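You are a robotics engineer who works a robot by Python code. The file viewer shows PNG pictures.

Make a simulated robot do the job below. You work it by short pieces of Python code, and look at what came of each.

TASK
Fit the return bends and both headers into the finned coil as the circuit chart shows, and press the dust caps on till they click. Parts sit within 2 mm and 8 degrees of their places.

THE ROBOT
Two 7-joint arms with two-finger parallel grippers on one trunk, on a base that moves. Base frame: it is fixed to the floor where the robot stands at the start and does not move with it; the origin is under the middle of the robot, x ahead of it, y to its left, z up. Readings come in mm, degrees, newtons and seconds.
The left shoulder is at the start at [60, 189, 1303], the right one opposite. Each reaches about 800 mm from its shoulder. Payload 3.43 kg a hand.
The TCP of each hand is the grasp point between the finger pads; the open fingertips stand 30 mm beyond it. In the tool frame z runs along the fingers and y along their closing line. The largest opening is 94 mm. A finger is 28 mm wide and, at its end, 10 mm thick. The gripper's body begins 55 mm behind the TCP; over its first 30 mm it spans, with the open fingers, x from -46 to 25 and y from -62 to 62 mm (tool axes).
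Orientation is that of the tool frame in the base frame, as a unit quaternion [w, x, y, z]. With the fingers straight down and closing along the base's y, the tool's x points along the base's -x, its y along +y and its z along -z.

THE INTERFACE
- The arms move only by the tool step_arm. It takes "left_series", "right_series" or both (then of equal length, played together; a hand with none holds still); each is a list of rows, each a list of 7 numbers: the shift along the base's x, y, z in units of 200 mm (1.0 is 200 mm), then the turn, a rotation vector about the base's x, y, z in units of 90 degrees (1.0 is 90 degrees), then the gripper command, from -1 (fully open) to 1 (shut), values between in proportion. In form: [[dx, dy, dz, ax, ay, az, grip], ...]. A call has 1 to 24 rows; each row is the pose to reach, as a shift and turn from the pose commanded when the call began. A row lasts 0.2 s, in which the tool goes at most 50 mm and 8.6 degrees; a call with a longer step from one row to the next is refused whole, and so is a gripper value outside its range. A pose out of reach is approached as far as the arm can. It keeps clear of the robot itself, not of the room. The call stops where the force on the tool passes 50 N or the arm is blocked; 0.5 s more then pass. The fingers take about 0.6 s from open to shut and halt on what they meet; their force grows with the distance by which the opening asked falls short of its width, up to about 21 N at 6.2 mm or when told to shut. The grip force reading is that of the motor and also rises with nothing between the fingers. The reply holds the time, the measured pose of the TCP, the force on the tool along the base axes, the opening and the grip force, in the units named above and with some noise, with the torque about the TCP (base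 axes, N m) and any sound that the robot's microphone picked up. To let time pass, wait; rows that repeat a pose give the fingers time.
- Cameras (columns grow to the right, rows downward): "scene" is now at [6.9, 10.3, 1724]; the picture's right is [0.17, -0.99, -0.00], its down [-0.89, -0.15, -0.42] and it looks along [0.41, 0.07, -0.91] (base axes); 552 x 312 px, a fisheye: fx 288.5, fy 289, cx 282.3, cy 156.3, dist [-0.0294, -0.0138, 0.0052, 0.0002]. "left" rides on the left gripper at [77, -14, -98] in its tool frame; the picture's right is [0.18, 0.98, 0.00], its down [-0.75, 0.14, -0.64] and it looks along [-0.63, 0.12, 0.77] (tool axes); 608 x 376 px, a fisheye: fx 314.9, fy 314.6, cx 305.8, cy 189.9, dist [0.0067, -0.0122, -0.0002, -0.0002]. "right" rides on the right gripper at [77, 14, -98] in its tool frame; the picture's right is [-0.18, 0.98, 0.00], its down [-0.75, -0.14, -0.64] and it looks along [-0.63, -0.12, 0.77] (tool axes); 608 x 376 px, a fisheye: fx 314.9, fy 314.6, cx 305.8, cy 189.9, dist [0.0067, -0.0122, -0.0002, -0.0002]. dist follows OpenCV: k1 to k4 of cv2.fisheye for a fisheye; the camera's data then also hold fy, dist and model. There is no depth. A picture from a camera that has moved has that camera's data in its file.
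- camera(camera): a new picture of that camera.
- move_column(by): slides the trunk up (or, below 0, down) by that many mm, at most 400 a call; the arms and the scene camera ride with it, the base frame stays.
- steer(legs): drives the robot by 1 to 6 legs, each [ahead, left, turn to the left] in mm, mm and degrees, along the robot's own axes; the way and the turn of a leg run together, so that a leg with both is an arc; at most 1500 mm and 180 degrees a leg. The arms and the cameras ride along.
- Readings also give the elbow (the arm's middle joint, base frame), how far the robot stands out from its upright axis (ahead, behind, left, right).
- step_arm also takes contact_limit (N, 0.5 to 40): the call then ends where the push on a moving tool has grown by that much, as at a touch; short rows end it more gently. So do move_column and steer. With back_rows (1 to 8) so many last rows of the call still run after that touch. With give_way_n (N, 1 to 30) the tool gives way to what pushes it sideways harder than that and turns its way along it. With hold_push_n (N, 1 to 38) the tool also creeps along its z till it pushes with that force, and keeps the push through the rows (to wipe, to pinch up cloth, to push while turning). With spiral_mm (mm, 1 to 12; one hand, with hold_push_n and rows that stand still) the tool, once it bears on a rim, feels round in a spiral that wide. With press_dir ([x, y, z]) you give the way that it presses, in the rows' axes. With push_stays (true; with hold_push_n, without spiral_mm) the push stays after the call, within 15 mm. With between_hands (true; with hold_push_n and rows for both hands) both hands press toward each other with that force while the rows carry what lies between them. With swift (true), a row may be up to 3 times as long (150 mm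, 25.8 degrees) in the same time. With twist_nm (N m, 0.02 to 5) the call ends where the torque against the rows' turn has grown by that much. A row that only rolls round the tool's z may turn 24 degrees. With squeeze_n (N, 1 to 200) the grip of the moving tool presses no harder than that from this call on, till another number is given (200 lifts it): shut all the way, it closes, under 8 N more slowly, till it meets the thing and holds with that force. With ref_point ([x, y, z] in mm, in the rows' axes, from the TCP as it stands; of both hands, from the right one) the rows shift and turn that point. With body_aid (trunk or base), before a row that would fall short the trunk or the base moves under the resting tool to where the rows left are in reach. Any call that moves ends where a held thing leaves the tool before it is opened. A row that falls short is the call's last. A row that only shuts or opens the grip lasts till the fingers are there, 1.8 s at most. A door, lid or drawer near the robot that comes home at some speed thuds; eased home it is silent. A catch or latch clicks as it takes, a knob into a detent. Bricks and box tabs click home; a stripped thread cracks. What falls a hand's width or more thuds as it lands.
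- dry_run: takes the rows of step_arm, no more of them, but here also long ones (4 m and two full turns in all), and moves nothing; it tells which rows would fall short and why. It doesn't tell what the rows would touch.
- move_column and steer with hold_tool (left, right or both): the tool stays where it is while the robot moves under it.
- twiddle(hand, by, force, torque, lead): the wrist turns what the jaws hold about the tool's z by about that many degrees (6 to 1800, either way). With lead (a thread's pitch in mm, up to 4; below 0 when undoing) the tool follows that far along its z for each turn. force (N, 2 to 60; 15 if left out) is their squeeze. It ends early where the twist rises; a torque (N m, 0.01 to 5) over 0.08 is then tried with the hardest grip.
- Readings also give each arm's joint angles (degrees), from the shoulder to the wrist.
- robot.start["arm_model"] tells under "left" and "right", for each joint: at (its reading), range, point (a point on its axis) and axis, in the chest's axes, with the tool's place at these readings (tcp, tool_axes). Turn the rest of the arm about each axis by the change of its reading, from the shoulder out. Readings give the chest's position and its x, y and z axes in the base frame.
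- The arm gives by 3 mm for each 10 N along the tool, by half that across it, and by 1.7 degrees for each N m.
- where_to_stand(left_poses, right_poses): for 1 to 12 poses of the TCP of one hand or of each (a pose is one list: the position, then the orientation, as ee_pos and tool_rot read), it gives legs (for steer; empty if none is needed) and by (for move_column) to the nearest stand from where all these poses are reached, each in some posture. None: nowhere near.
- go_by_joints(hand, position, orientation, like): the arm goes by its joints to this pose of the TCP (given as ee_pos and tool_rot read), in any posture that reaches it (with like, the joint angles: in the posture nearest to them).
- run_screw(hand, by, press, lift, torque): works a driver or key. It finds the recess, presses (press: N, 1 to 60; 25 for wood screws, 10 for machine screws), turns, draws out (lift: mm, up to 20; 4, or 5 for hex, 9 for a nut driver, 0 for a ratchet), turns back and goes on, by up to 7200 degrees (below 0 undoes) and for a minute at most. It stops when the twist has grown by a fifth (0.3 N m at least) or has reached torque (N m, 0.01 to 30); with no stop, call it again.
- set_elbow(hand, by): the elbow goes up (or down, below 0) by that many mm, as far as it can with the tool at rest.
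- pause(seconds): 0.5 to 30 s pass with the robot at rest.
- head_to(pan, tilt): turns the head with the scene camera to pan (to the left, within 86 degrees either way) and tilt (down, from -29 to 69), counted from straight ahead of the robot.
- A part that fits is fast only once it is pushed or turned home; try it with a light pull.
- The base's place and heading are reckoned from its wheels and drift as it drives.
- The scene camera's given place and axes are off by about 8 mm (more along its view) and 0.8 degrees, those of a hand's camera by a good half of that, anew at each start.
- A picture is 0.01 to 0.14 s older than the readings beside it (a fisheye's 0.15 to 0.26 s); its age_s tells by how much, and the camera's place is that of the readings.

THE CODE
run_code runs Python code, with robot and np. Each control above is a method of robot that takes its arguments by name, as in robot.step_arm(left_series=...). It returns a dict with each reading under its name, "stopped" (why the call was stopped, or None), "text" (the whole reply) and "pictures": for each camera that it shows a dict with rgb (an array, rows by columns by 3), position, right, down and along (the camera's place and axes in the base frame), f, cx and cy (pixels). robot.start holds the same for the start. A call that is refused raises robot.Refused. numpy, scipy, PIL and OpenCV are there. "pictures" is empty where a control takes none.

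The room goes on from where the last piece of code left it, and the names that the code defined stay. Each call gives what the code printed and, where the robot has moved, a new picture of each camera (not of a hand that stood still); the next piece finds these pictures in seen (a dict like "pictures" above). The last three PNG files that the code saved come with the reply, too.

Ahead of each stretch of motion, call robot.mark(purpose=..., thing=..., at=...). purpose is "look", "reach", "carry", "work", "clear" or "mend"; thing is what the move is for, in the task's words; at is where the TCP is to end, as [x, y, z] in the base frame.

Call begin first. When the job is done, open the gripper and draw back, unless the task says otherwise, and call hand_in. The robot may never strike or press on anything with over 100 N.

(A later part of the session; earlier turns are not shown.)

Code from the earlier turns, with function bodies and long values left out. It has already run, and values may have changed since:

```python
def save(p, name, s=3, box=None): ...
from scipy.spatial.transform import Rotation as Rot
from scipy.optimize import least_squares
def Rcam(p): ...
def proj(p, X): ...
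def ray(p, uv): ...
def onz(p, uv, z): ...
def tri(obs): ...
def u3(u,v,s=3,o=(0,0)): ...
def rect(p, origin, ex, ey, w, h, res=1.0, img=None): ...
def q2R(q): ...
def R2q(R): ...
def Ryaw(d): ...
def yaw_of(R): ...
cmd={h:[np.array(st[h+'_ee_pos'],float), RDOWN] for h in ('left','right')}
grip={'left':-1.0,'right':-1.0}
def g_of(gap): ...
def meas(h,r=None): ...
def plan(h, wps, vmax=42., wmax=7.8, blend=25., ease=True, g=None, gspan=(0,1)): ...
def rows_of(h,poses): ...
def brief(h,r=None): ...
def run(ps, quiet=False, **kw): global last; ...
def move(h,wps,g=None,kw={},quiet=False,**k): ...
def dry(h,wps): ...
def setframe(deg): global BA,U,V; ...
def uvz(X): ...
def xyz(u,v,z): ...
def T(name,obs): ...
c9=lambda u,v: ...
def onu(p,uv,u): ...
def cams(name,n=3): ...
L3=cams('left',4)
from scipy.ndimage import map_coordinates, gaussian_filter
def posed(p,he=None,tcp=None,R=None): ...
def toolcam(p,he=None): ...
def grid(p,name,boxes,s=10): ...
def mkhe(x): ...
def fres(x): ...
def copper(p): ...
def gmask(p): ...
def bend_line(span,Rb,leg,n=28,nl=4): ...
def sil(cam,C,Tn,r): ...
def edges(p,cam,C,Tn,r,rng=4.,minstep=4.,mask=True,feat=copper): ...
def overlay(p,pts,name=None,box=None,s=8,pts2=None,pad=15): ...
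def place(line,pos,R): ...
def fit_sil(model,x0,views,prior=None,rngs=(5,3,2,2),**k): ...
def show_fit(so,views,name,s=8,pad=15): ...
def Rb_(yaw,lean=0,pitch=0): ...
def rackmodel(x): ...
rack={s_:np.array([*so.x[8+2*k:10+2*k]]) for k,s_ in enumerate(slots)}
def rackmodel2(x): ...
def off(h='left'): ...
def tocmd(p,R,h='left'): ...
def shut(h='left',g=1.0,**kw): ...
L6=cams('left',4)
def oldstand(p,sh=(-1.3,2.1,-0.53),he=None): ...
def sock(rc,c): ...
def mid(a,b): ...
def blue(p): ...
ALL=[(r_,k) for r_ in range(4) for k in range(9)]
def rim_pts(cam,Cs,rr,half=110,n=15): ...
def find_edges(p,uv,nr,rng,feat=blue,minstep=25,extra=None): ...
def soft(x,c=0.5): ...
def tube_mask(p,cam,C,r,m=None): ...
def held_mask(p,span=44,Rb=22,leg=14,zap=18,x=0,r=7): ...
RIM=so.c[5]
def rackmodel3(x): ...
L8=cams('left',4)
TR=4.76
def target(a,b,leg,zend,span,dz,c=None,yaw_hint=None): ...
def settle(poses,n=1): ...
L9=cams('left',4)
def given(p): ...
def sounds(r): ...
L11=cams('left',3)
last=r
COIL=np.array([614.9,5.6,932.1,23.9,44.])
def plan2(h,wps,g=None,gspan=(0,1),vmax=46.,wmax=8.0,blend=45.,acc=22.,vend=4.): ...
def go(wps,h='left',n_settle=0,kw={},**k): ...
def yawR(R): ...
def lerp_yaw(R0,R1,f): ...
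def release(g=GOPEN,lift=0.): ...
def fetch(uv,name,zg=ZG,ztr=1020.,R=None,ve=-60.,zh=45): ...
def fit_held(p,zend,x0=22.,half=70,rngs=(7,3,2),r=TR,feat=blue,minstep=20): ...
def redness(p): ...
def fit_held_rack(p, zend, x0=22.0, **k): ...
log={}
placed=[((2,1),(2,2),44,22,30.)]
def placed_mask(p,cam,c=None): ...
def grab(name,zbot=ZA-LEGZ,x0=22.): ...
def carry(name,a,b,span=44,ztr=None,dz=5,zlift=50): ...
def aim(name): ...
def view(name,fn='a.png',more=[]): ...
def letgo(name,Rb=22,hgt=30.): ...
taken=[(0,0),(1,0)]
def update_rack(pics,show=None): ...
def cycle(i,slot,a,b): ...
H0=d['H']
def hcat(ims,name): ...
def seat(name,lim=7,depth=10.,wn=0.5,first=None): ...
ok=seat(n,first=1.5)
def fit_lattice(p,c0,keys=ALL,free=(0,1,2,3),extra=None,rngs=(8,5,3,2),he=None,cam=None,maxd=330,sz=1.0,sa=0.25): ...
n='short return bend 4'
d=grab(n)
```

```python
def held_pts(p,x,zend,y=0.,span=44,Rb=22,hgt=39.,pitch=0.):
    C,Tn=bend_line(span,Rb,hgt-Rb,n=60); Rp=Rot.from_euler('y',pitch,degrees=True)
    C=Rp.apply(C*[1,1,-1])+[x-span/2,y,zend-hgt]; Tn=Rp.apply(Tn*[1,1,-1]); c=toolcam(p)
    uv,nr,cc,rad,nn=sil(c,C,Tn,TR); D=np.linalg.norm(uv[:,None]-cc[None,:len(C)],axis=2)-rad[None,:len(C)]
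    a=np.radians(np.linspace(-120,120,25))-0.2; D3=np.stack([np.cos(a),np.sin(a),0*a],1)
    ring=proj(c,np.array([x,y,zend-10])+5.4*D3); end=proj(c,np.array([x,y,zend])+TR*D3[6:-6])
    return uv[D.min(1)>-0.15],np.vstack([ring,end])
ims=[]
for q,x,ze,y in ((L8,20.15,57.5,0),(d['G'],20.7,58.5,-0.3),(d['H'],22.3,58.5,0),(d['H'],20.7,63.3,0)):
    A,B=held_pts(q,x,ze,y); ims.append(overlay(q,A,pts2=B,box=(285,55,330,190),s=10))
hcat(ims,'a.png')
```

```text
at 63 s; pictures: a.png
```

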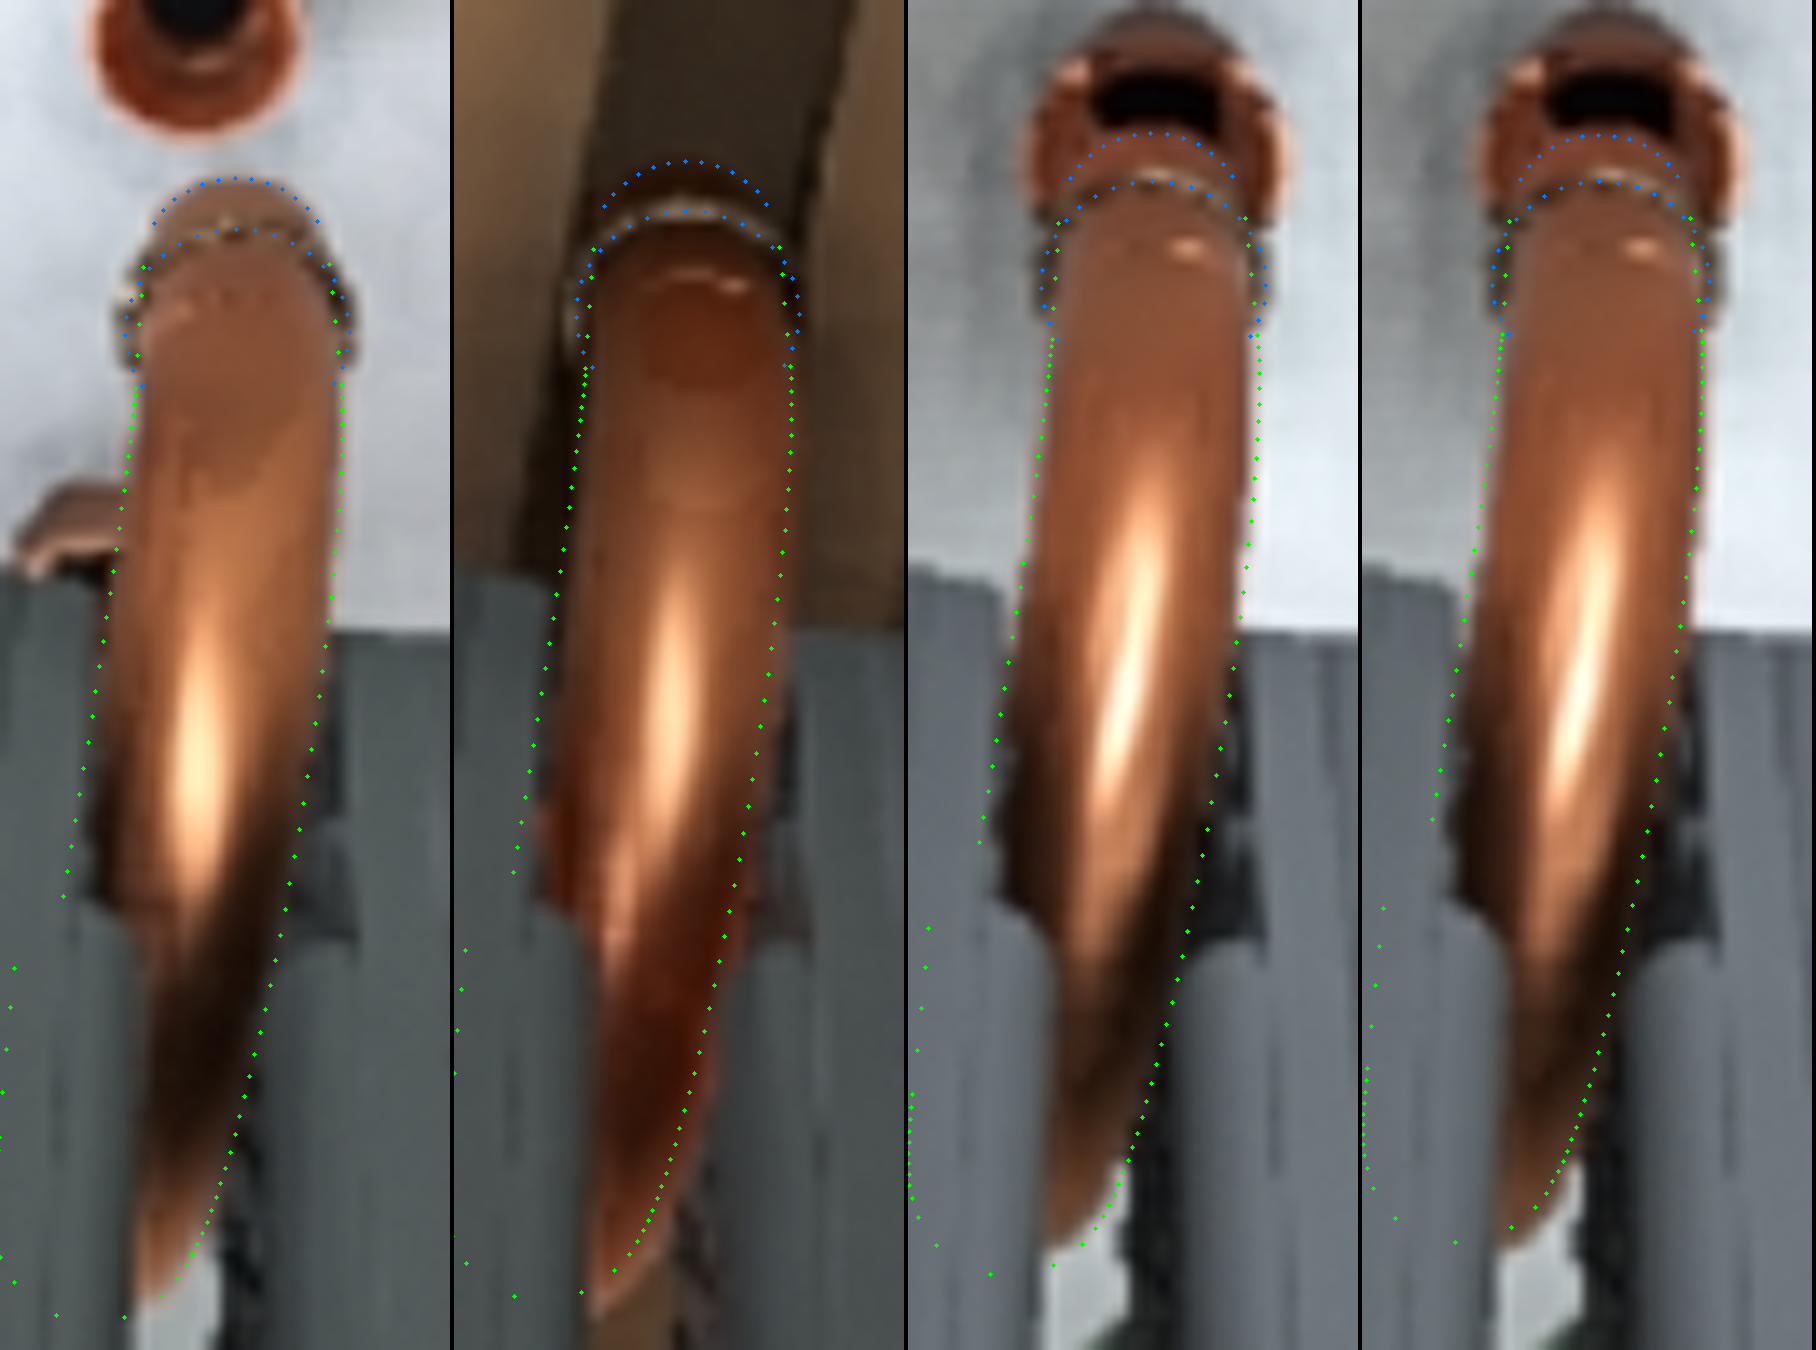

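```python
def fit_ring(p,zring,x0=22.,rx=5.):
    c=toolcam(p); a=np.radians(np.linspace(-65,65,21))-0.2; D3=np.stack([np.cos(a),np.sin(a),0*a],1)
    if 'red2' not in p:
        A=p['rgb'].astype(float)+8; p['red2']=gaussian_filter(100*np.log(A[...,0]/A[...,1]),0.3)
    def sc(x,y):
        C=np.array([x,y,zring]); f=lambda r:map_coordinates(p['red2'],proj(c,C+r*D3)[:,::-1].T,order=1)
        on=f(5.4); return np.mean(np.clip(f(4.0),None,70)-on)+0.5*np.mean(np.clip(f(6.8),None,70)[5:-5]-on[5:-5])
    xs=np.arange(x0-rx,x0+rx,0.1); v=np.array([sc(x,0) for x in xs]); k=np.argmax(v)
    w=np.clip(v-0.7*v[k],0,None)*(np.abs(xs-xs[k])<1); return float((w*xs).sum()/w.sum()),float(v[k])
for nm,q,ze,ref in (('1',L8,57.5,20.15),('1',L9,57.5,20.15),('1G',L6,57.5,20.15),('2',log['short return bend 2']['H'],56.9,21.98),('2G',log['short return bend 2']['G'],56.9,21.98),('3',H0,56.7,22.84),('3',log['short return bend 3']['H'],56.7,22.84),('4G',d['G'],58.5,20.7),('4',d['H'],58.5,22.3)):
    print(nm,np.round(fit_ring(q,ze-10),2),ref)
```

```text
1 [23.91 24.86] 20.15
1 [20.23 19.72] 20.15
1G [20.22 42.8 ] 20.15
2 [22.01 14.82] 21.98
2G [21.95 38.04] 21.98
3 [22.92 15.54] 22.84
3 [22.79 18.68] 22.84
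4G [20.88 47.06] 20.7
4 [22.43 19.53] 22.3
at 63 s; pictures: none, as the robot has not moved
```

```python
def aim(name,rx=3.5):
    d=log[name]; p=cams('left',3); cam=posed(p); span=d['span']
    xr,q=fit_ring(p,d['zend']-10,d['h'].x[0],rx); print('   ring x',round(xr,2),'q',round(q,1),'(grasp',d['h'].x.round(2),')')
    if q>8: d['h'].x=np.array([xr-0.05,0.4*d['h'].x[1]])
    m=held_mask(p,span=span,Rb=22,leg=d['zend']-18-22,x=d['h'].x[0]-span/2)|placed_mask(p,cam)
    used=[k for q in placed for k in q[:2]]
    s_=fit_lattice(p,COIL,keys=[k for k in ALL if k not in used],extra=m,rngs=(7,4,3,2),maxd=290)
    tp2,tR2=target(d['a'],d['b'],d['h'].x,d['zend'],span,0,s_.c); err=tp2-p['tcp']
    dy=(yawR(tR2)-yawR(p['R'])+180)%360-180
    print('   lattice',s_.c[:4],'rms',round(s_.rms,2),s_.ok.sum(),'err tool',p['R'].inv().apply(err),'dyaw',round(dy,2))
    d.update(H=p,s=s_,err=err,dy=dy); return d
aim(n)
ok=seat(n)
if ok: letgo(n)
view(n,more=[d['Q']] if ok else [cams('left',2)])
```

```text
ring x 22.43 q 19.3 (grasp [20.71 -0.45] )
   lattice [612.71   3.78 931.91  23.84] rms 0.32 75 err tool [ 1.68 -0.19  4.79] dyaw -0.16
   vision-nominal [-0.94 -2.35 -0.19]
left t 64.8 pos [359.9 564.1 983.8] ypr [54.   -0.06 -0.61] F [-0.9, -0.7, 0.9] T [-0.02, 0.02, -0.01] gap 8.8 gf 20.5 stop stopped in row 7 (left hand): the force on the tool changed by as much as was asked; the commanded pose now lies on the row's line, as far along as the tool got
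   inserted 6.6 mm; ends at z 925.3 stop: True seated-nominal [-0.32 -0.25]
at 65 s; pictures: scene, left, a.png
```

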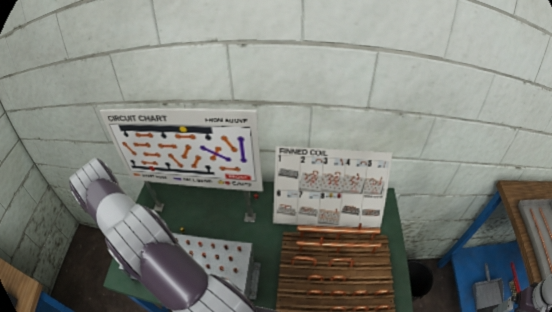

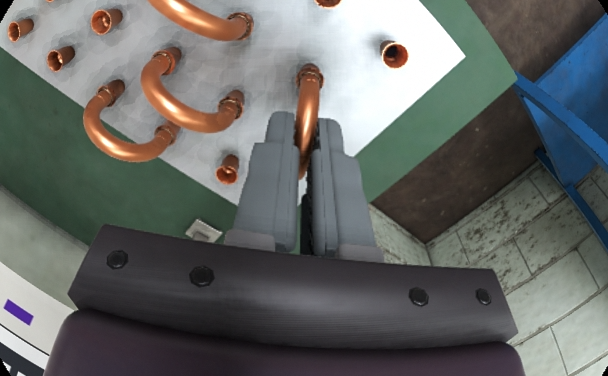

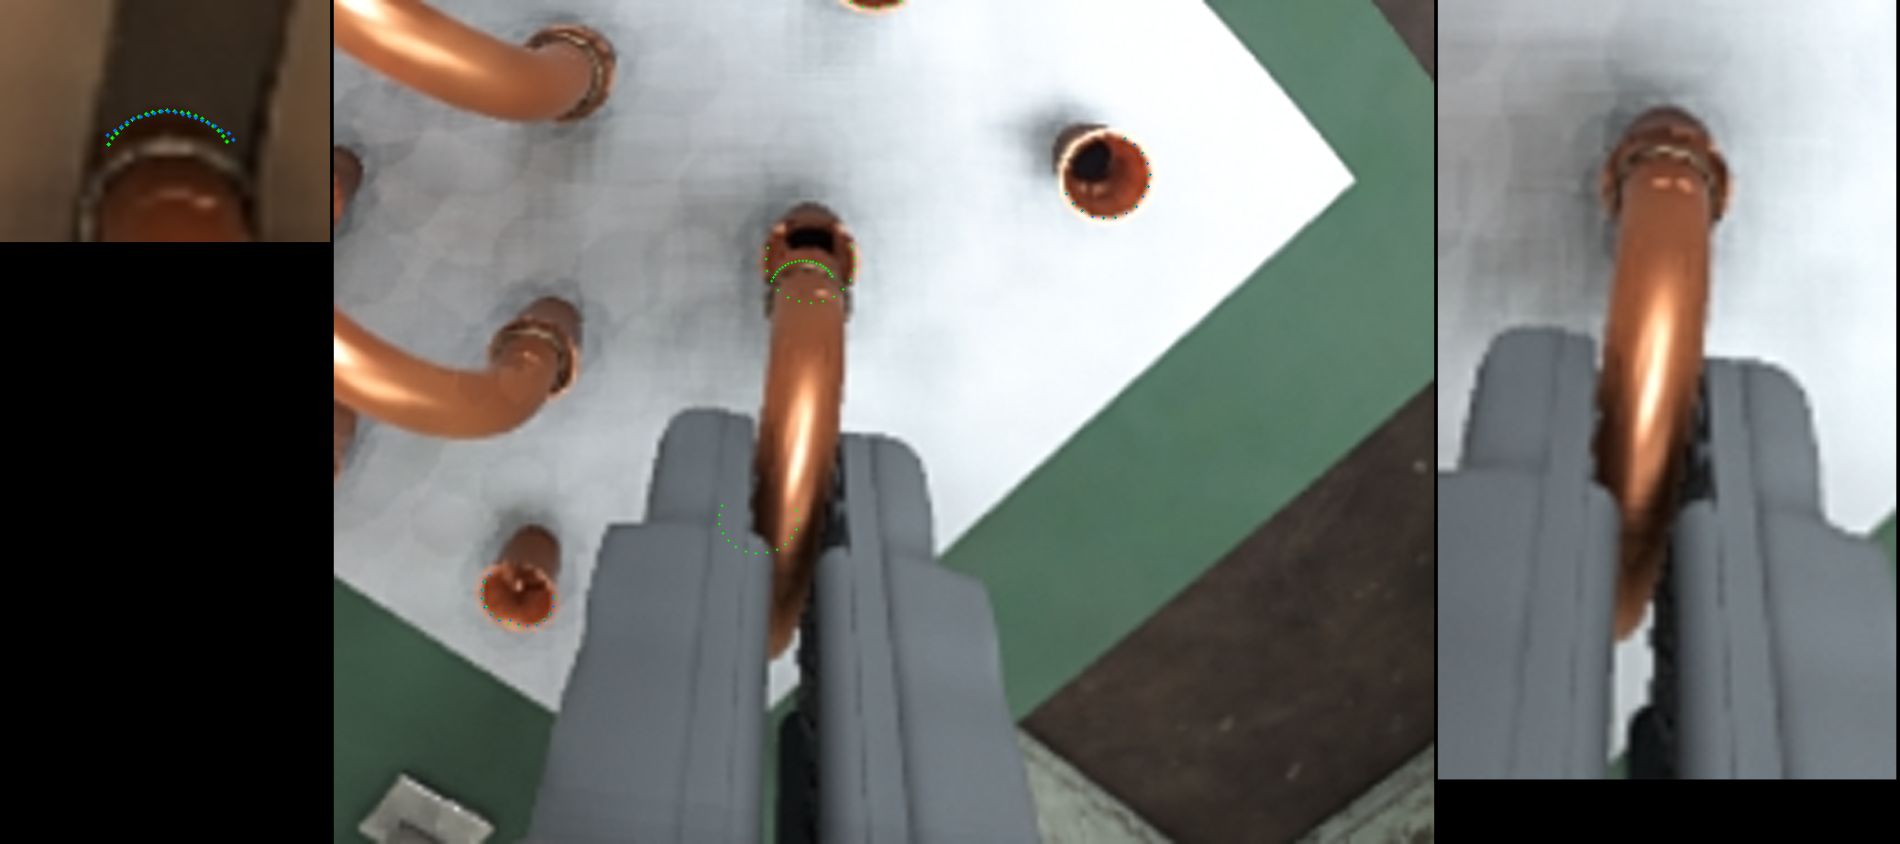

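```python
def ring_height(name,p):
    d=log[name]; used=[k for q in placed for k in q[:2]]+[d['a'],d['b']]
    s_=fit_lattice(p,COIL,keys=[k for k in ALL if k not in used],extra=held_mask(p)|placed_mask(p,posed(p)),rngs=(6,3,2),maxd=290)
    m=p['R'].inv().apply(sock(d['a'],s_.c)-p['tcp']); xr,q=fit_ring(p,m[2],m[0],2.5)
    print('   lattice',s_.c[:4],'mouth in tool',m,'ring x at the mouth level',round(xr,2),'=> ring over mouth',round((m[0]-xr)/0.36,1),'q',round(q,1)); return s_
p=cams('left',3); ring_height(n,p)
p0,R0=cmd['left']
r=run({'left':[(p0+[0,0,dz],R0,1.0) for dz in (-3,-6,-9)]},contact_limit=12)
if r['stopped']: cmd['left']=[np.array([p0[0],p0[1],meas('left')[0][2]]),R0]
p2=cams('left',3); ring_height(n,p2)
hcat([overlay(q,np.array([[0,0]]),box=(280,45,340,190),s=8) for q in (p,p2,L11)],'a.png')
```

```text
lattice [613.79   5.12 931.72  23.86] mouth in tool [22.5   0.17 52.26] ring x at the mouth level 21.38 => ring over mouth 3.1 q 28.2
left t 66.0 pos [359.7 563.8 983.5] ypr [54.   -0.15 -0.05] F [-1.8, -2.0, 0.9] T [-0.01, 0.04, 0.02] gap 8.8 gf 21.2 stop stopped in row 3 (left hand): the force on the tool changed by as much as was asked; the commanded pose now lies on the row's line, as far along as the tool got
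   lattice [614.     5.36 931.51  23.88] mouth in tool [22.47  0.12 51.97] ring x at the mouth level 21.48 => ring over mouth 2.8 q 27.6
at 66 s; pictures: scene, a.png
```

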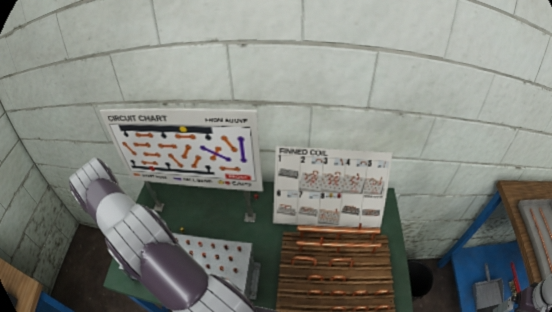

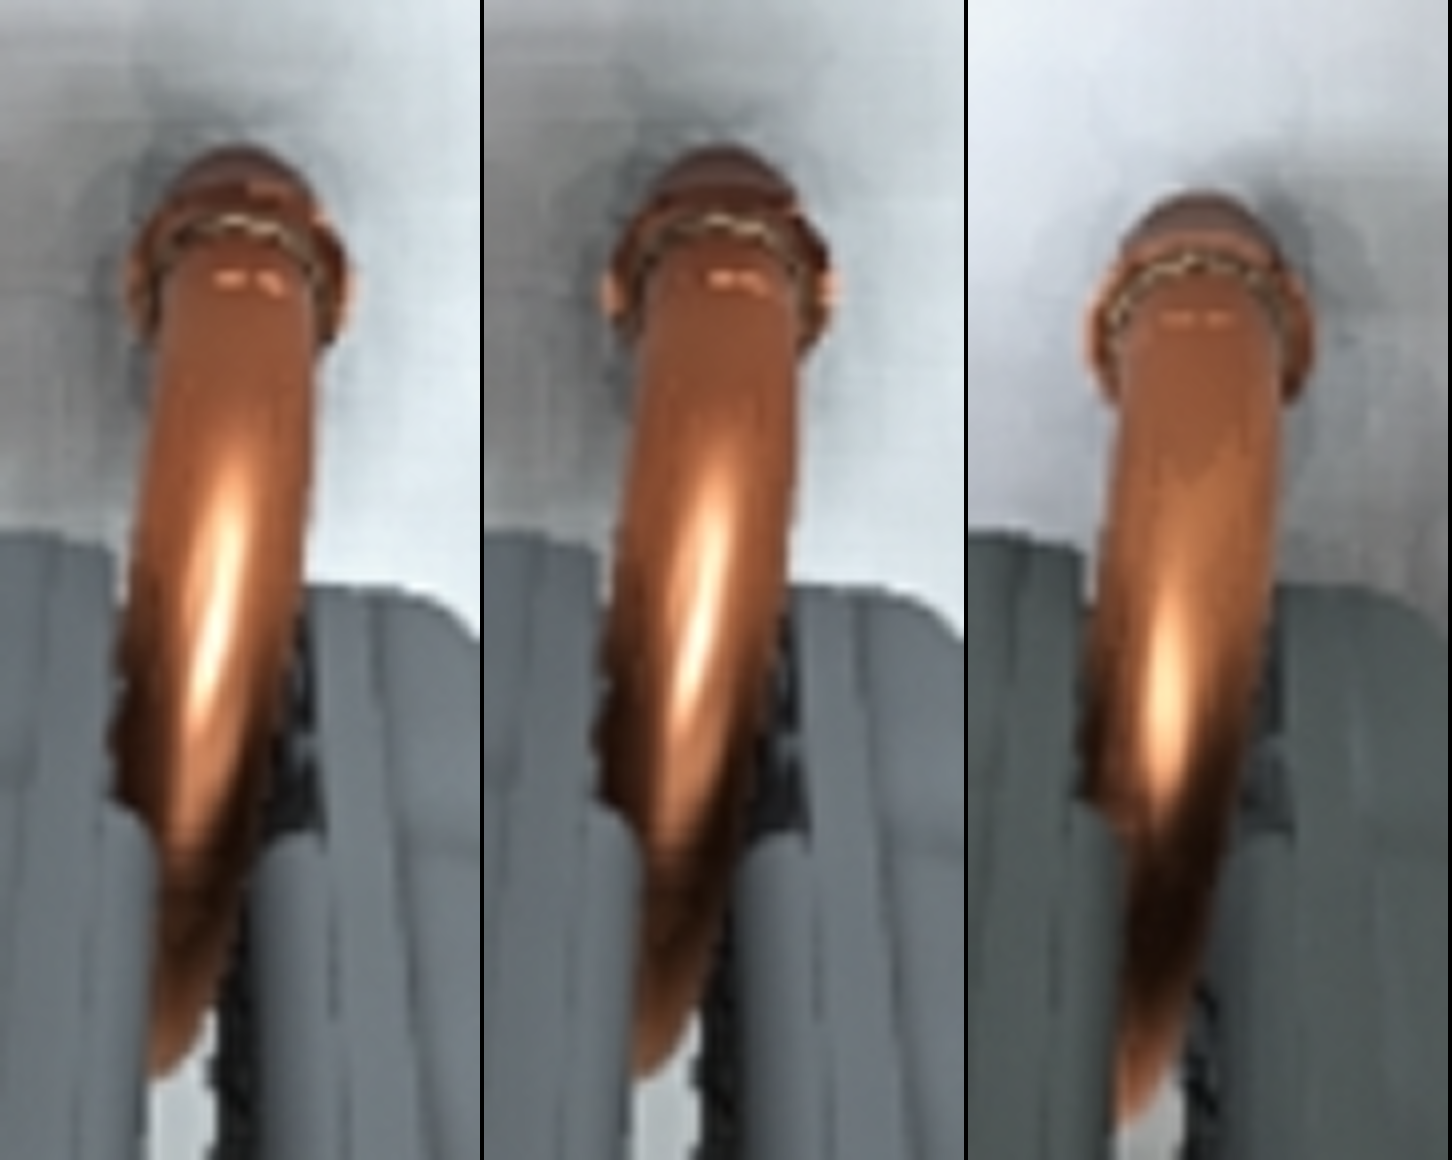

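```python
letgo(n)
def fit_placed(p,a,b,span=44,Rb=22,hgt=29.,c=None,cam=None,sxy=0.4,show=None,rngs=(5,3,2)):
    c=COIL if c is None else c; A,B=sock(a,c),sock(b,c); dd=A-B; yaw=np.degrees(np.arctan2(dd[1],dd[0])); cam=cam or posed(p)
    line=bend_line(span,Rb,hgt-Rb-3,n=40,nl=3); Rz=Rb_(yaw)
    def mod(x):
        Rr_=Rb_(yaw,x[3],x[4]); return [(0,cam,*place(line,(A+B)/2+Rz.apply([x[0],x[1],x[2]])+Rr_.apply([0,0,hgt]),Rr_),4.66)]
    so=fit_sil(mod,np.zeros(5),[p],prior=lambda x:x/[sxy,sxy,20,3,3],rngs=rngs,feat=blue,minstep=20)
    return so
def check(p,keys=None,name=None):
    used=[k for q in placed for k in q[:2]]
    s_=fit_lattice(p,COIL,keys=[k for k in ALL if k not in used],extra=placed_mask(p,posed(p)),rngs=(6,3,2),maxd=330)
    print('   lattice',s_.c[:4],s_.ok.sum()); P=[];E=[]
    for a,b,span,Rb,hgt in placed:
        if np.linalg.norm(sock(a,COIL)-p['position'])>330: continue
        so=fit_placed(p,a,b,span,Rb,hgt-1,s_.c)
        if so.n>15:
            print('   ',a,b,'dx dy dz lean pitch',so.x,'sd z',so.sd[2].round(2),'n',so.n,'rms',round(so.rms,2))
            P.append(sil(*so.model[0][1:])[0]); E.append(so.E[0][0][so.E[0][1]])
    if name and P: overlay(p,np.vstack(P),name,pts2=np.vstack(E),s=5,pad=10)
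check(d['Q'],name='a.png'); check(log['short return bend 3']['Q'])
```

```text
left t 66.6 pos [360.2 564.1 981.8] ypr [54.    0.05 -0.15] F [-0.1, 0.0, -0.6] T [0.02, 0.01, -0.01] gap 20.8 gf 0.1 stop None
   lattice [613.3    5.78 931.33  23.85] 72
    (2, 1) (2, 2) dx dy dz lean pitch [0.41 0.84 1.79 2.06 2.45] sd z 0.77 n 42 rms 0.54
    (1, 1) (1, 2) dx dy dz lean pitch [-0.24  0.11  1.62  1.57 -1.38] sd z 0.3 n 59 rms 0.43
    (0, 1) (0, 2) dx dy dz lean pitch [ -0.07  -0.19   3.69 -10.75   6.  ] sd z 0.56 n 34 rms 0.54
    (2, 0) (1, 0) dx dy dz lean pitch [-0.03  0.19  1.51  0.24  0.01] sd z 0.67 n 51 rms 0.3
   lattice [614.23   4.96 930.93  23.86] 56
    (2, 1) (2, 2) dx dy dz lean pitch [-0.22 -0.01  1.9  -0.83 -0.15] sd z 0.98 n 41 rms 0.28
    (1, 1) (1, 2) dx dy dz lean pitch [-0.19 -0.23  1.86 -1.25 -1.36] sd z 0.4 n 58 rms 0.39
    (0, 1) (0, 2) dx dy dz lean pitch [ 0.1  -0.38  1.72 -1.88  1.33] sd z 0.86 n 53 rms 0.42
at 67 s; pictures: scene, left, a.png
```

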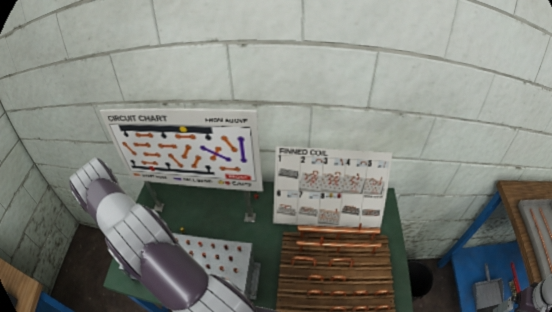

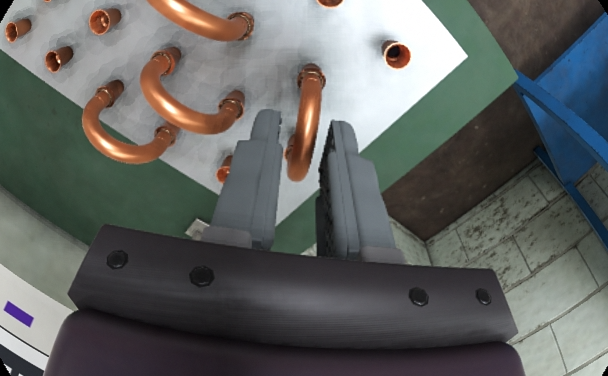

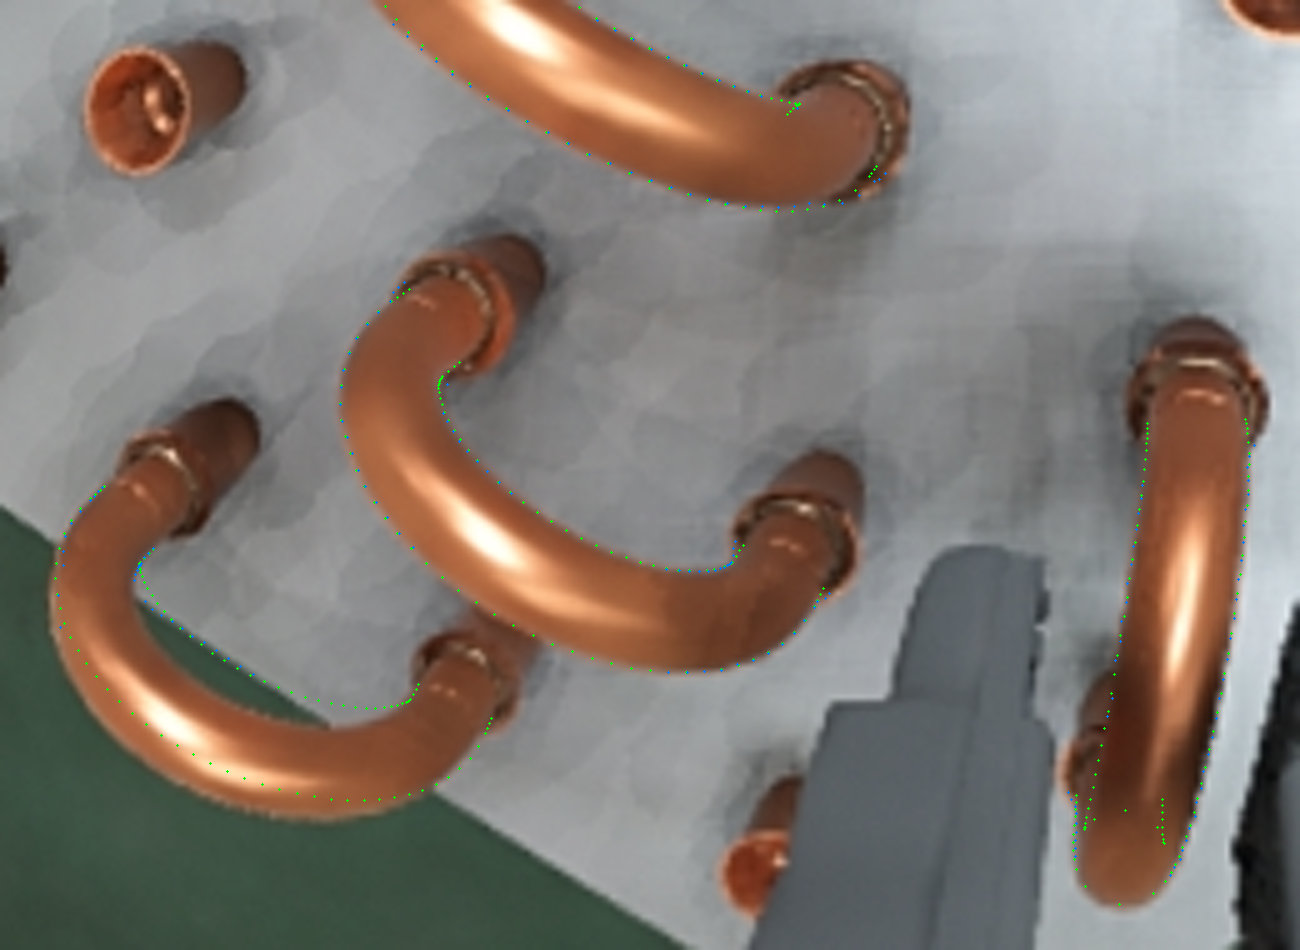

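```python
COIL=np.array([614.4,5.5,931.8,23.87,44.])
def cop2(p):
    if 'cop2' not in p:
        a=p['rgb'].astype(float)+10; p['cop2']=gaussian_filter(np.clip(100*np.log(a[...,0]/(0.5*a[...,1]+0.5*a[...,2])),0,45),0.5)
    return p['cop2']
def fit_placed(p,a,b,span=44,Rb=22,hgt=30.7,c=None,cam=None,sxy=0.4,rngs=(5,3,2),feat=blue,minstep=20):
    c=COIL if c is None else c; A,B=sock(a,c),sock(b,c); dd=A-B; yaw=np.degrees(np.arctan2(dd[1],dd[0])); cam=cam or posed(p)
    line=bend_line(span,Rb,hgt-Rb-4.5,n=40,nl=3); Rz=Rb_(yaw)
    def mod(x):
        Rr_=Rb_(yaw,x[3],x[4]); return [(0,cam,*place(line,(A+B)/2+Rz.apply([x[0],x[1],x[2]])+Rr_.apply([0,0,hgt]),Rr_),4.66)]
    return fit_sil(mod,np.zeros(5),[p],prior=lambda x:x/[sxy,sxy,20,3,1.5],rngs=rngs,feat=feat,minstep=minstep)
placed=[(a,b,s1,s2,30.7) for a,b,s1,s2,_ in placed]
def check(p,only=None,name=None,**k):
    used=[k_ for q in placed for k_ in q[:2]]
    s_=fit_lattice(p,COIL,keys=[k_ for k_ in ALL if k_ not in used],extra=placed_mask(p,posed(p)),rngs=(6,3,2),maxd=330)
    print('   lattice',s_.c[:4],s_.ok.sum()); P=[];E=[]; out=None
    for a,b,span,Rb,hgt in (placed if only is None else [placed[only]]):
        if np.linalg.norm(sock(a,COIL)-p['position'])>330: continue
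        so=fit_placed(p,a,b,span,Rb,hgt,s_.c,**k)
        if so.n>15:
            print('   ',a,b,'dx dy dz lean pitch',so.x,'sd z',so.sd[2].round(2),'n',so.n,'rms',round(so.rms,2)); out=so.x
            P.append(sil(*so.model[0][1:])[0]); E.append(so.E[0][0][so.E[0][1]])
    if name and P: overlay(p,np.vstack(P),name,pts2=np.vstack(E),s=5,pad=10)
    return out
def cycle(i,slot,a,b):
    n=f'short return bend {i}'
    fetch(rack[slot],n); assert not last['stopped']; taken.append(slot)
    d=grab(n); assert abs(d['h'].x[0]-22)<6 and d['h'].ok.sum()>10
    carry(n,a,b); assert d['s'].rms<0.5 and d['s'].ok.sum()>30 and not last['stopped']
    seat(n); ok=bool(d['seat_r']['stopped']) and d['ins']>6
    if ok:
        letgo(n,hgt=30.7); x=check(d['Q'],-1)
    view(n,f'v{i%3}.png',more=[d['Q']] if ok else [cams('left',2)])
    return ok and x is not None and abs(x[2])<1.5
update_rack([log['short return bend 3']['G'],log['short return bend 4']['G'],L3])
cycle(5,(1,1),(3,1),(3,2))
```

```text
rack (0, 2) [ 460.01 -323.08   -1.16] sd [0.13 2.87] n 52 rms 0.38 
   rack (0, 3) [ 459.96 -399.03   -0.87] sd [0.24 2.94] n 26 rms 0.42 
   rack (1, 1) [ 514.97 -245.89   -1.12] sd [0.11 0.12] n 80 rms 0.43 *
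   rack (1, 2) [ 515.51 -322.21    0.93] sd [0.15 0.44] n 50 rms 0.27 *
   rack (1, 3) [ 515.54 -399.83    0.  ] sd [0.38 2.55] n 22 rms 0.31 
   rack (2, 1) [ 572.87 -246.78    1.76] sd [0.11 0.14] n 59 rms 0.55 
left t 71.8 pos [572.  -14.7 861.8] ypr [-65.76   0.32  -0.07] F [-1.1, -0.2, 0.6] T [0.01, -0.01, -0.04] gap 20.8 gf 0.1 stop None
   rows 21 cmd-meas [-1.54 -0.47  2.7 ]
left t 72.4 pos [571.8 -15.  862. ] ypr [-65.66   0.38  -0.16] F [0.6, 0.5, 0.9] T [0.0, -0.03, -0.01] gap 8.9 gf 20.9 stop None
   held [21.88 -0.42] zend 55.0 rms 0.31 21
left t 77.4 pos [329.7 493.  989.6] ypr [-65.66   0.38  -0.16] F [-1.0, 0.0, -0.4] T [0.04, 0.02, 0.01] gap 8.9 gf 20.8 stop None
   rows 20 cmd-meas [ 0.51 -2.4   2.2 ]
   ring x 22.05 q 17.4 (grasp [21.88 -0.42] )
   lattice [613.94   6.67 931.2   23.91] rms 0.31 32 err tool [-1.42 -1.44  3.41] dyaw -0.43
   vision-nominal [-1.07  0.71 -0.6 ]
left t 79.1 pos [330.2 491.1 977.4] ypr [-66.17   0.44  -0.26] F [-0.1, 1.3, -1.1] T [-0.07, -0.01, 0.01] gap 8.9 gf 21.1 stop stopped in row 6 (left hand): the force on the tool changed by as much as was asked; the commanded pose now lies on the row's line, as far along as the tool got
   inserted 8.8 mm; ends at z 922.4 stop: True seated-nominal [0.17 0.71]
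left t 79.7 pos [330.4 491.6 977.9] ypr [-66.17   0.54  -0.2 ] F [0.4, 0.2, -0.3] T [-0.03, -0.03, -0.01] gap 20.9 gf 0.0 stop None
   lattice [614.42   5.88 931.69  23.93] 35
    (3, 1) (3, 2) dx dy dz lean pitch [ 0.22 -0.2  -1.13 -1.03  0.51] sd z 0.82 n 61 rms 0.4
at 80 s; pictures: scene, left, v2.png
```

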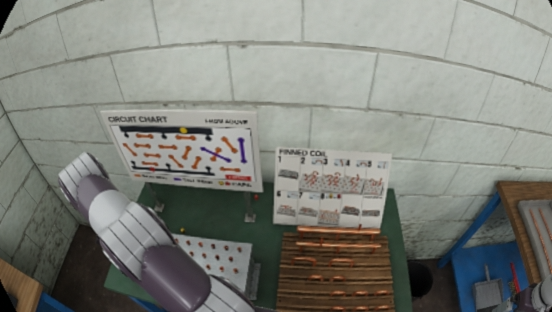

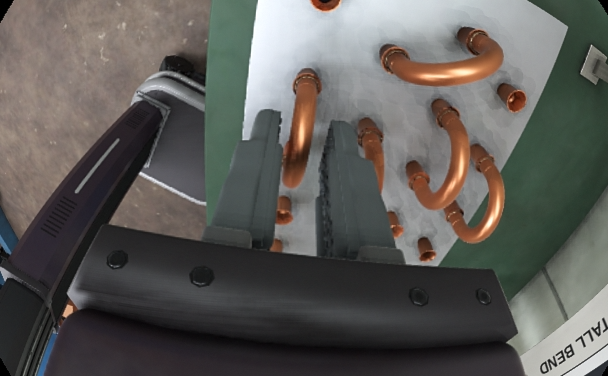

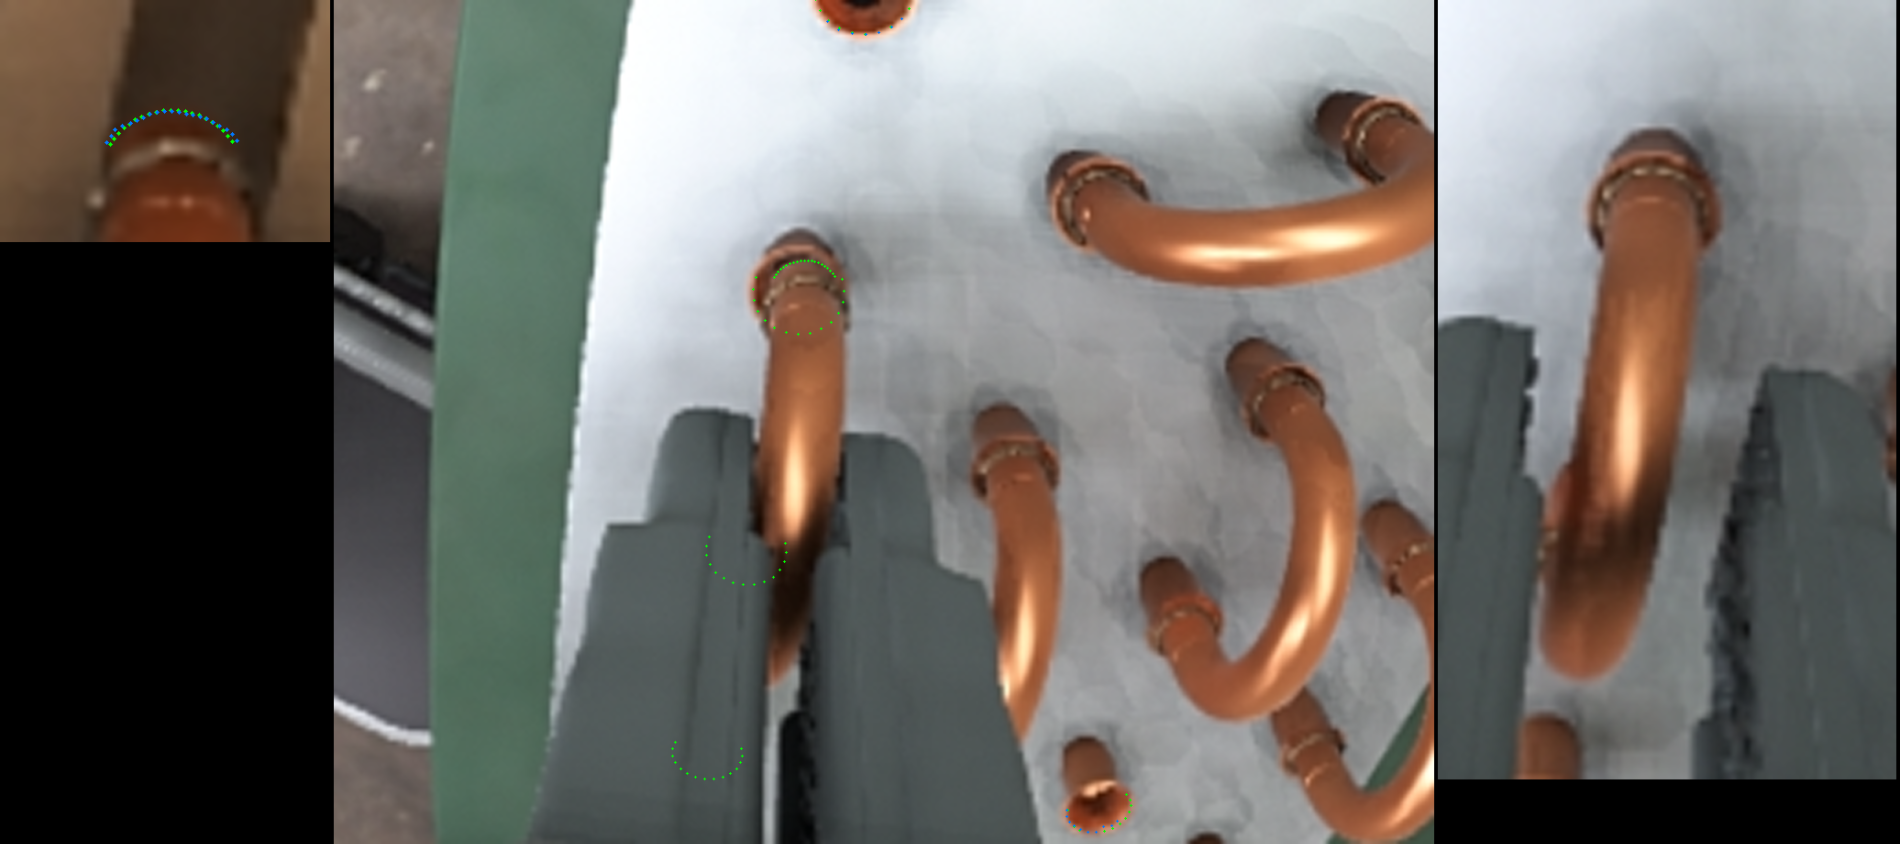

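```python
def resync(w=0.5):
    m=meas('left')[0]; c=cmd['left'][0]; cmd['left'][0]=np.array([c[0]+w*(m[0]-c[0]),c[1]+w*(m[1]-c[1]),m[2]])
_letgo=letgo
def letgo(name,**k): _letgo(name,**k); resync()
resync()
rack[(2,1)]=np.array([571.8,-246.6])
ok=cycle(6,(2,1),(0,4),(0,5))
if ok:
    update_rack([log['short return bend 5']['G'],log['short return bend 6']['G'],L3])
    ok=cycle(7,(1,2),(1,3),(1,4))
print(ok)
```

```text
left t 84.5 pos [625.1   7.  865.9] ypr [-65.5    0.1    0.06] F [0.1, 0.7, 0.1] T [-0.03, -0.01, 0.0] gap 20.9 gf 0.0 stop None
   rows 18 cmd-meas [-2.43  0.29 -1.4 ]
left t 85.2 pos [623.2   7.6 865.9] ypr [-65.66   0.35   0.09] F [-1.2, -1.3, 2.6] T [0.01, 0.0, -0.06] gap 9.3 gf 20.7 stop None
   held [21.44 -1.93] zend 58.9 rms 0.25 16
left t 89.5 pos [498.4 395.5 995.7] ypr [-65.51   0.19   0.12] F [1.3, -0.2, -0.7] T [0.02, -0.02, 0.02] gap 9.2 gf 20.9 stop None
   rows 17 cmd-meas [-0.14  1.55 -0.  ]
   ring x 22.12 q 10.3 (grasp [21.44 -1.93] )
   lattice [613.63   3.63 931.54  23.91] rms 0.23 118 err tool [-1.03 -1.52  5.26] dyaw -0.59
   vision-nominal [-0.04 -2.06 -0.26]
left t 91.4 pos [497.7 394.  981.3] ypr [-66.17   0.45   0.15] F [-0.4, 2.7, -0.4] T [0.1, 0.05, -0.01] gap 9.2 gf 21.3 stop stopped in row 7 (left hand): the force on the tool changed by as much as was asked; the commanded pose now lies on the row's line, as far along as the tool got
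   inserted 9.1 mm; ends at z 922.4 stop: True seated-nominal [ 0.24 -2.  ]
left t 91.9 pos [498.4 394.  981.1] ypr [-66.17   0.28  -0.23] F [0.8, 0.0, 0.3] T [0.03, 0.05, -0.01] gap 20.7 gf 0.1 stop None
   lattice [613.37   5.25 932.09  23.85] 100
    (0, 4) (0, 5) dx dy dz lean pitch [ 0.23 -0.09 -1.96  1.56 -0.36] sd z 0.65 n 56 rms 0.39
False
at 92 s; pictures: scene, left, v0.png
```

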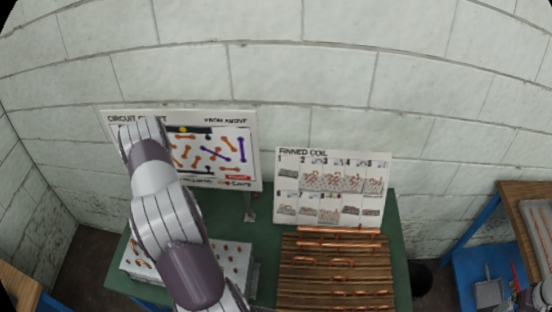

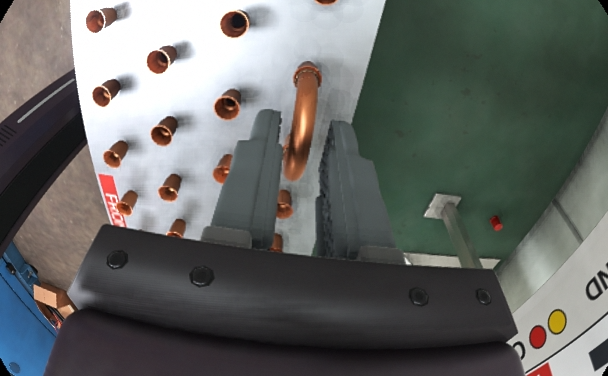

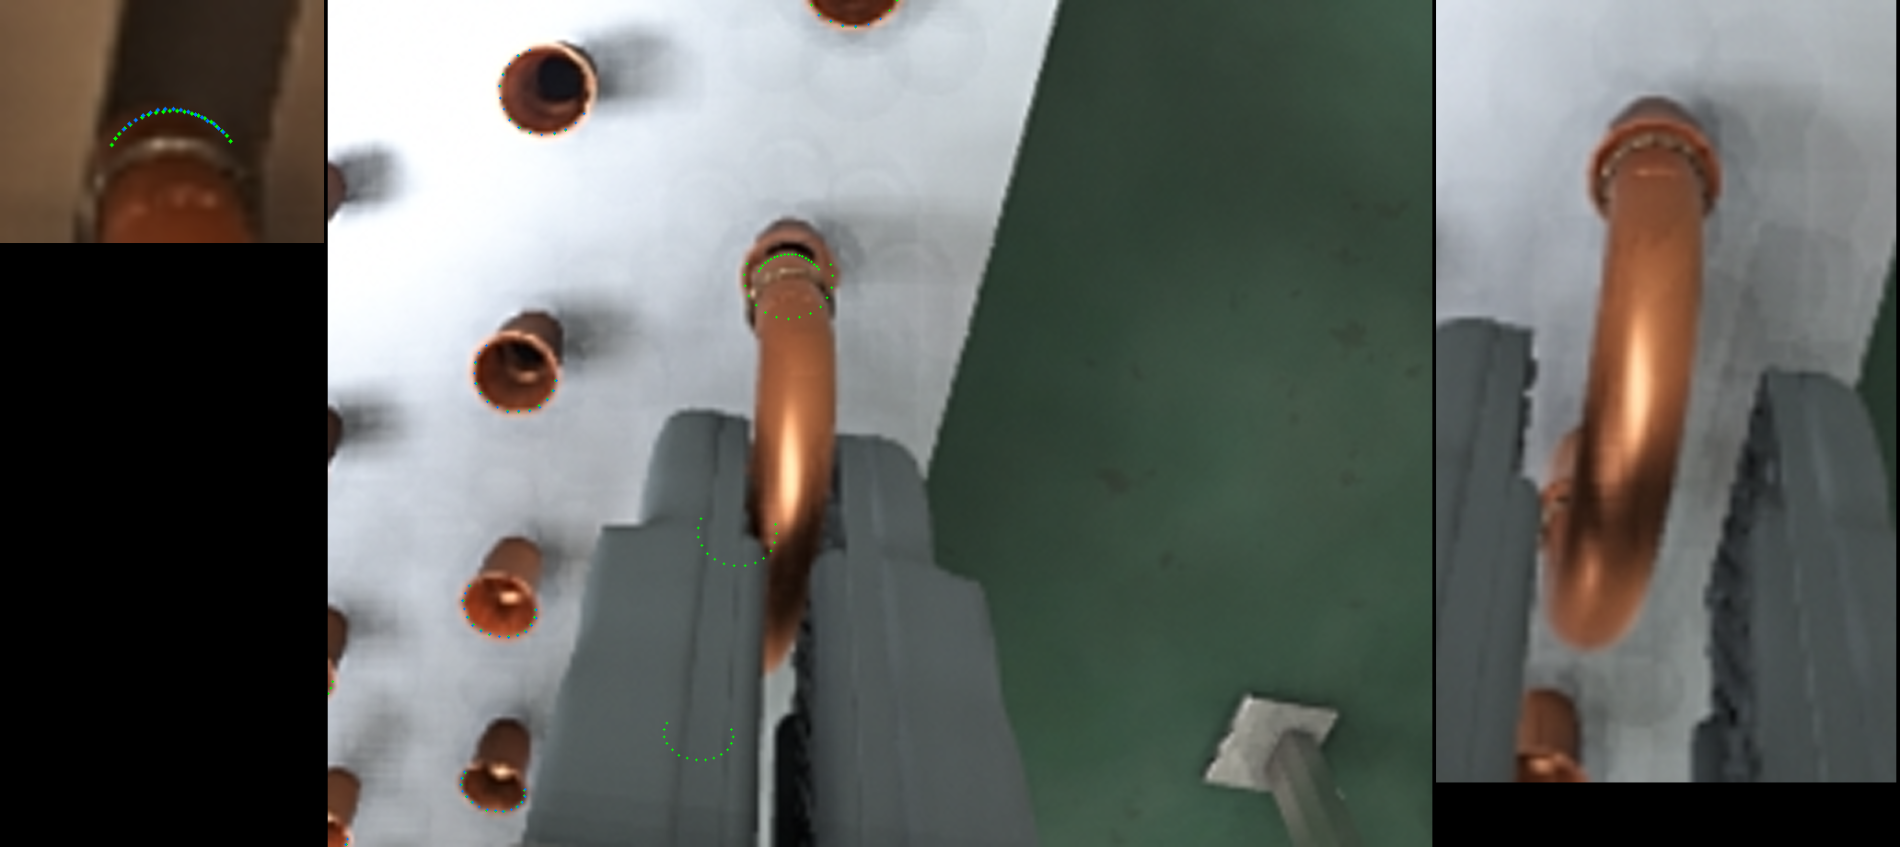

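```python
def fit_lean(p,x,zend,span=44,Rb=22,hgt=39.):
    C0,T0=bend_line(span,Rb,hgt-Rb,n=80,nl=12); m=(C0[:,0]>span/2-Rb*0.6)&(C0[:,2]>-(hgt-17))
    C0=C0[m]*[1,1,-1]; T0=T0[m]*[1,1,-1]; c=toolcam(p)
    def mod(y):
        C=C0+[x-span/2,0,zend-hgt]; C[:,1]+=y[0]*(C0[:,2]-3)/(hgt-3)+y[1]; return [(0,c,C,T0,4.66)]
    so=fit_sil(mod,np.zeros(2),[p],prior=lambda y:y/[3,0.12],rngs=(3,2),feat=blue,minstep=20)
    return so.x[0]+so.x[1],so.n,so.sd[0]
for i in (2,3,4,5,6):
    d=log[f'short return bend {i}']; print(i,fit_lean(d['H'],d['h'].x[0],d['zend']))
print(1,fit_lean(L9,20.15,57.5))
def aim(name,rx=3.5):
    d=log[name]; p=cams('left',3); cam=posed(p); span=d['span']; hgt=d.get('hgt',39.); Rb=d.get('Rb',22)
    xr,q=fit_ring(p,d['zend']-d.get('ringh',10),d['h'].x[0],rx); yl,nl,sl=fit_lean(p,xr,d['zend'],span,Rb,hgt)
    print('   ring x',round(xr,2),'q',round(q,1),'lean y',round(yl,2),nl,'(grasp',d['h'].x.round(2),')')
    d['h'].x=np.array([xr-0.05 if q>8 else d['h'].x[0],0.5*d['h'].x[1]+0.5*yl if nl>10 else 0.8*d['h'].x[1]])
    m=held_mask(p,span=span,Rb=Rb,leg=hgt-Rb,zap=d['zend']-hgt,x=d['h'].x[0]-span/2)|placed_mask(p,cam)
    used=[k for q in placed for k in q[:2]]
    s_=fit_lattice(p,COIL,keys=[k for k in ALL if k not in used],extra=m,rngs=(7,4,3,2),maxd=310)
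    tp2,tR2=target(d['a'],d['b'],d['h'].x,d['zend'],span,0,s_.c); err=tp2-p['tcp']
    dy=(yawR(tR2)-yawR(p['R'])+180)%360-180
    print('   lattice',s_.c[:4],'rms',round(s_.rms,2),s_.ok.sum(),'err tool',p['R'].inv().apply(err),'dyaw',round(dy,2))
    d.update(H=p,s=s_,err=err,dy=dy); return d
def cycle(i,slot,a,b):
    n=f'short return bend {i}'
    fetch(rack[slot],n); assert not last['stopped']; taken.append(slot)
    d=grab(n); assert abs(d['h'].x[0]-22)<6 and d['h'].ok.sum()>10
    carry(n,a,b); assert d['s'].rms<0.5 and d['s'].ok.sum()>25 and not last['stopped']
    seat(n); ok=bool(d['seat_r']['stopped']) and d['ins']>6
    if ok:
        letgo(n,hgt=30.7); x=check(d['Q'],-1)
    view(n,f'v{i%3}.png',more=[d['Q']] if ok else [cams('left',2)])
    return ok and x is not None and x[2]<1.3
update_rack([log['short return bend 5']['G'],log['short return bend 6']['G'],L3])
```

```text
2 (np.float64(0.23377771126617045), 46, np.float64(0.2271596500653653))
3 (np.float64(-1.0917090254123565), 47, np.float64(0.2287740024307136))
4 (np.float64(-0.56480396388187), 54, np.float64(0.19642640011516374))
5 (np.float64(-0.6637156470179767), 45, np.float64(0.2221834988634943))
6 (np.float64(-2.4742651682182393), 46, np.float64(0.23834130630053613))
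1 (np.float64(0.07216057427746358), 45, np.float64(0.21037054424707416))
   rack (0, 2) [ 460.11 -322.73   -0.7 ] sd [0.11 0.42] n 70 rms 0.34 *
   rack (0, 3) [ 459.96 -399.03   -0.87] sd [0.24 2.94] n 26 rms 0.42 
   rack (1, 2) [ 514.83 -320.84    0.03] sd [0.14 0.28] n 54 rms 0.41 *
   rack (1, 3) [ 515.54 -399.83    0.  ] sd [0.38 2.55] n 22 rms 0.31 
   rack (2, 2) [ 570.68 -321.59    0.5 ] sd [0.59 1.7 ] n 8 rms 0.12
at 92 s; pictures: none, as the robot has not moved
```

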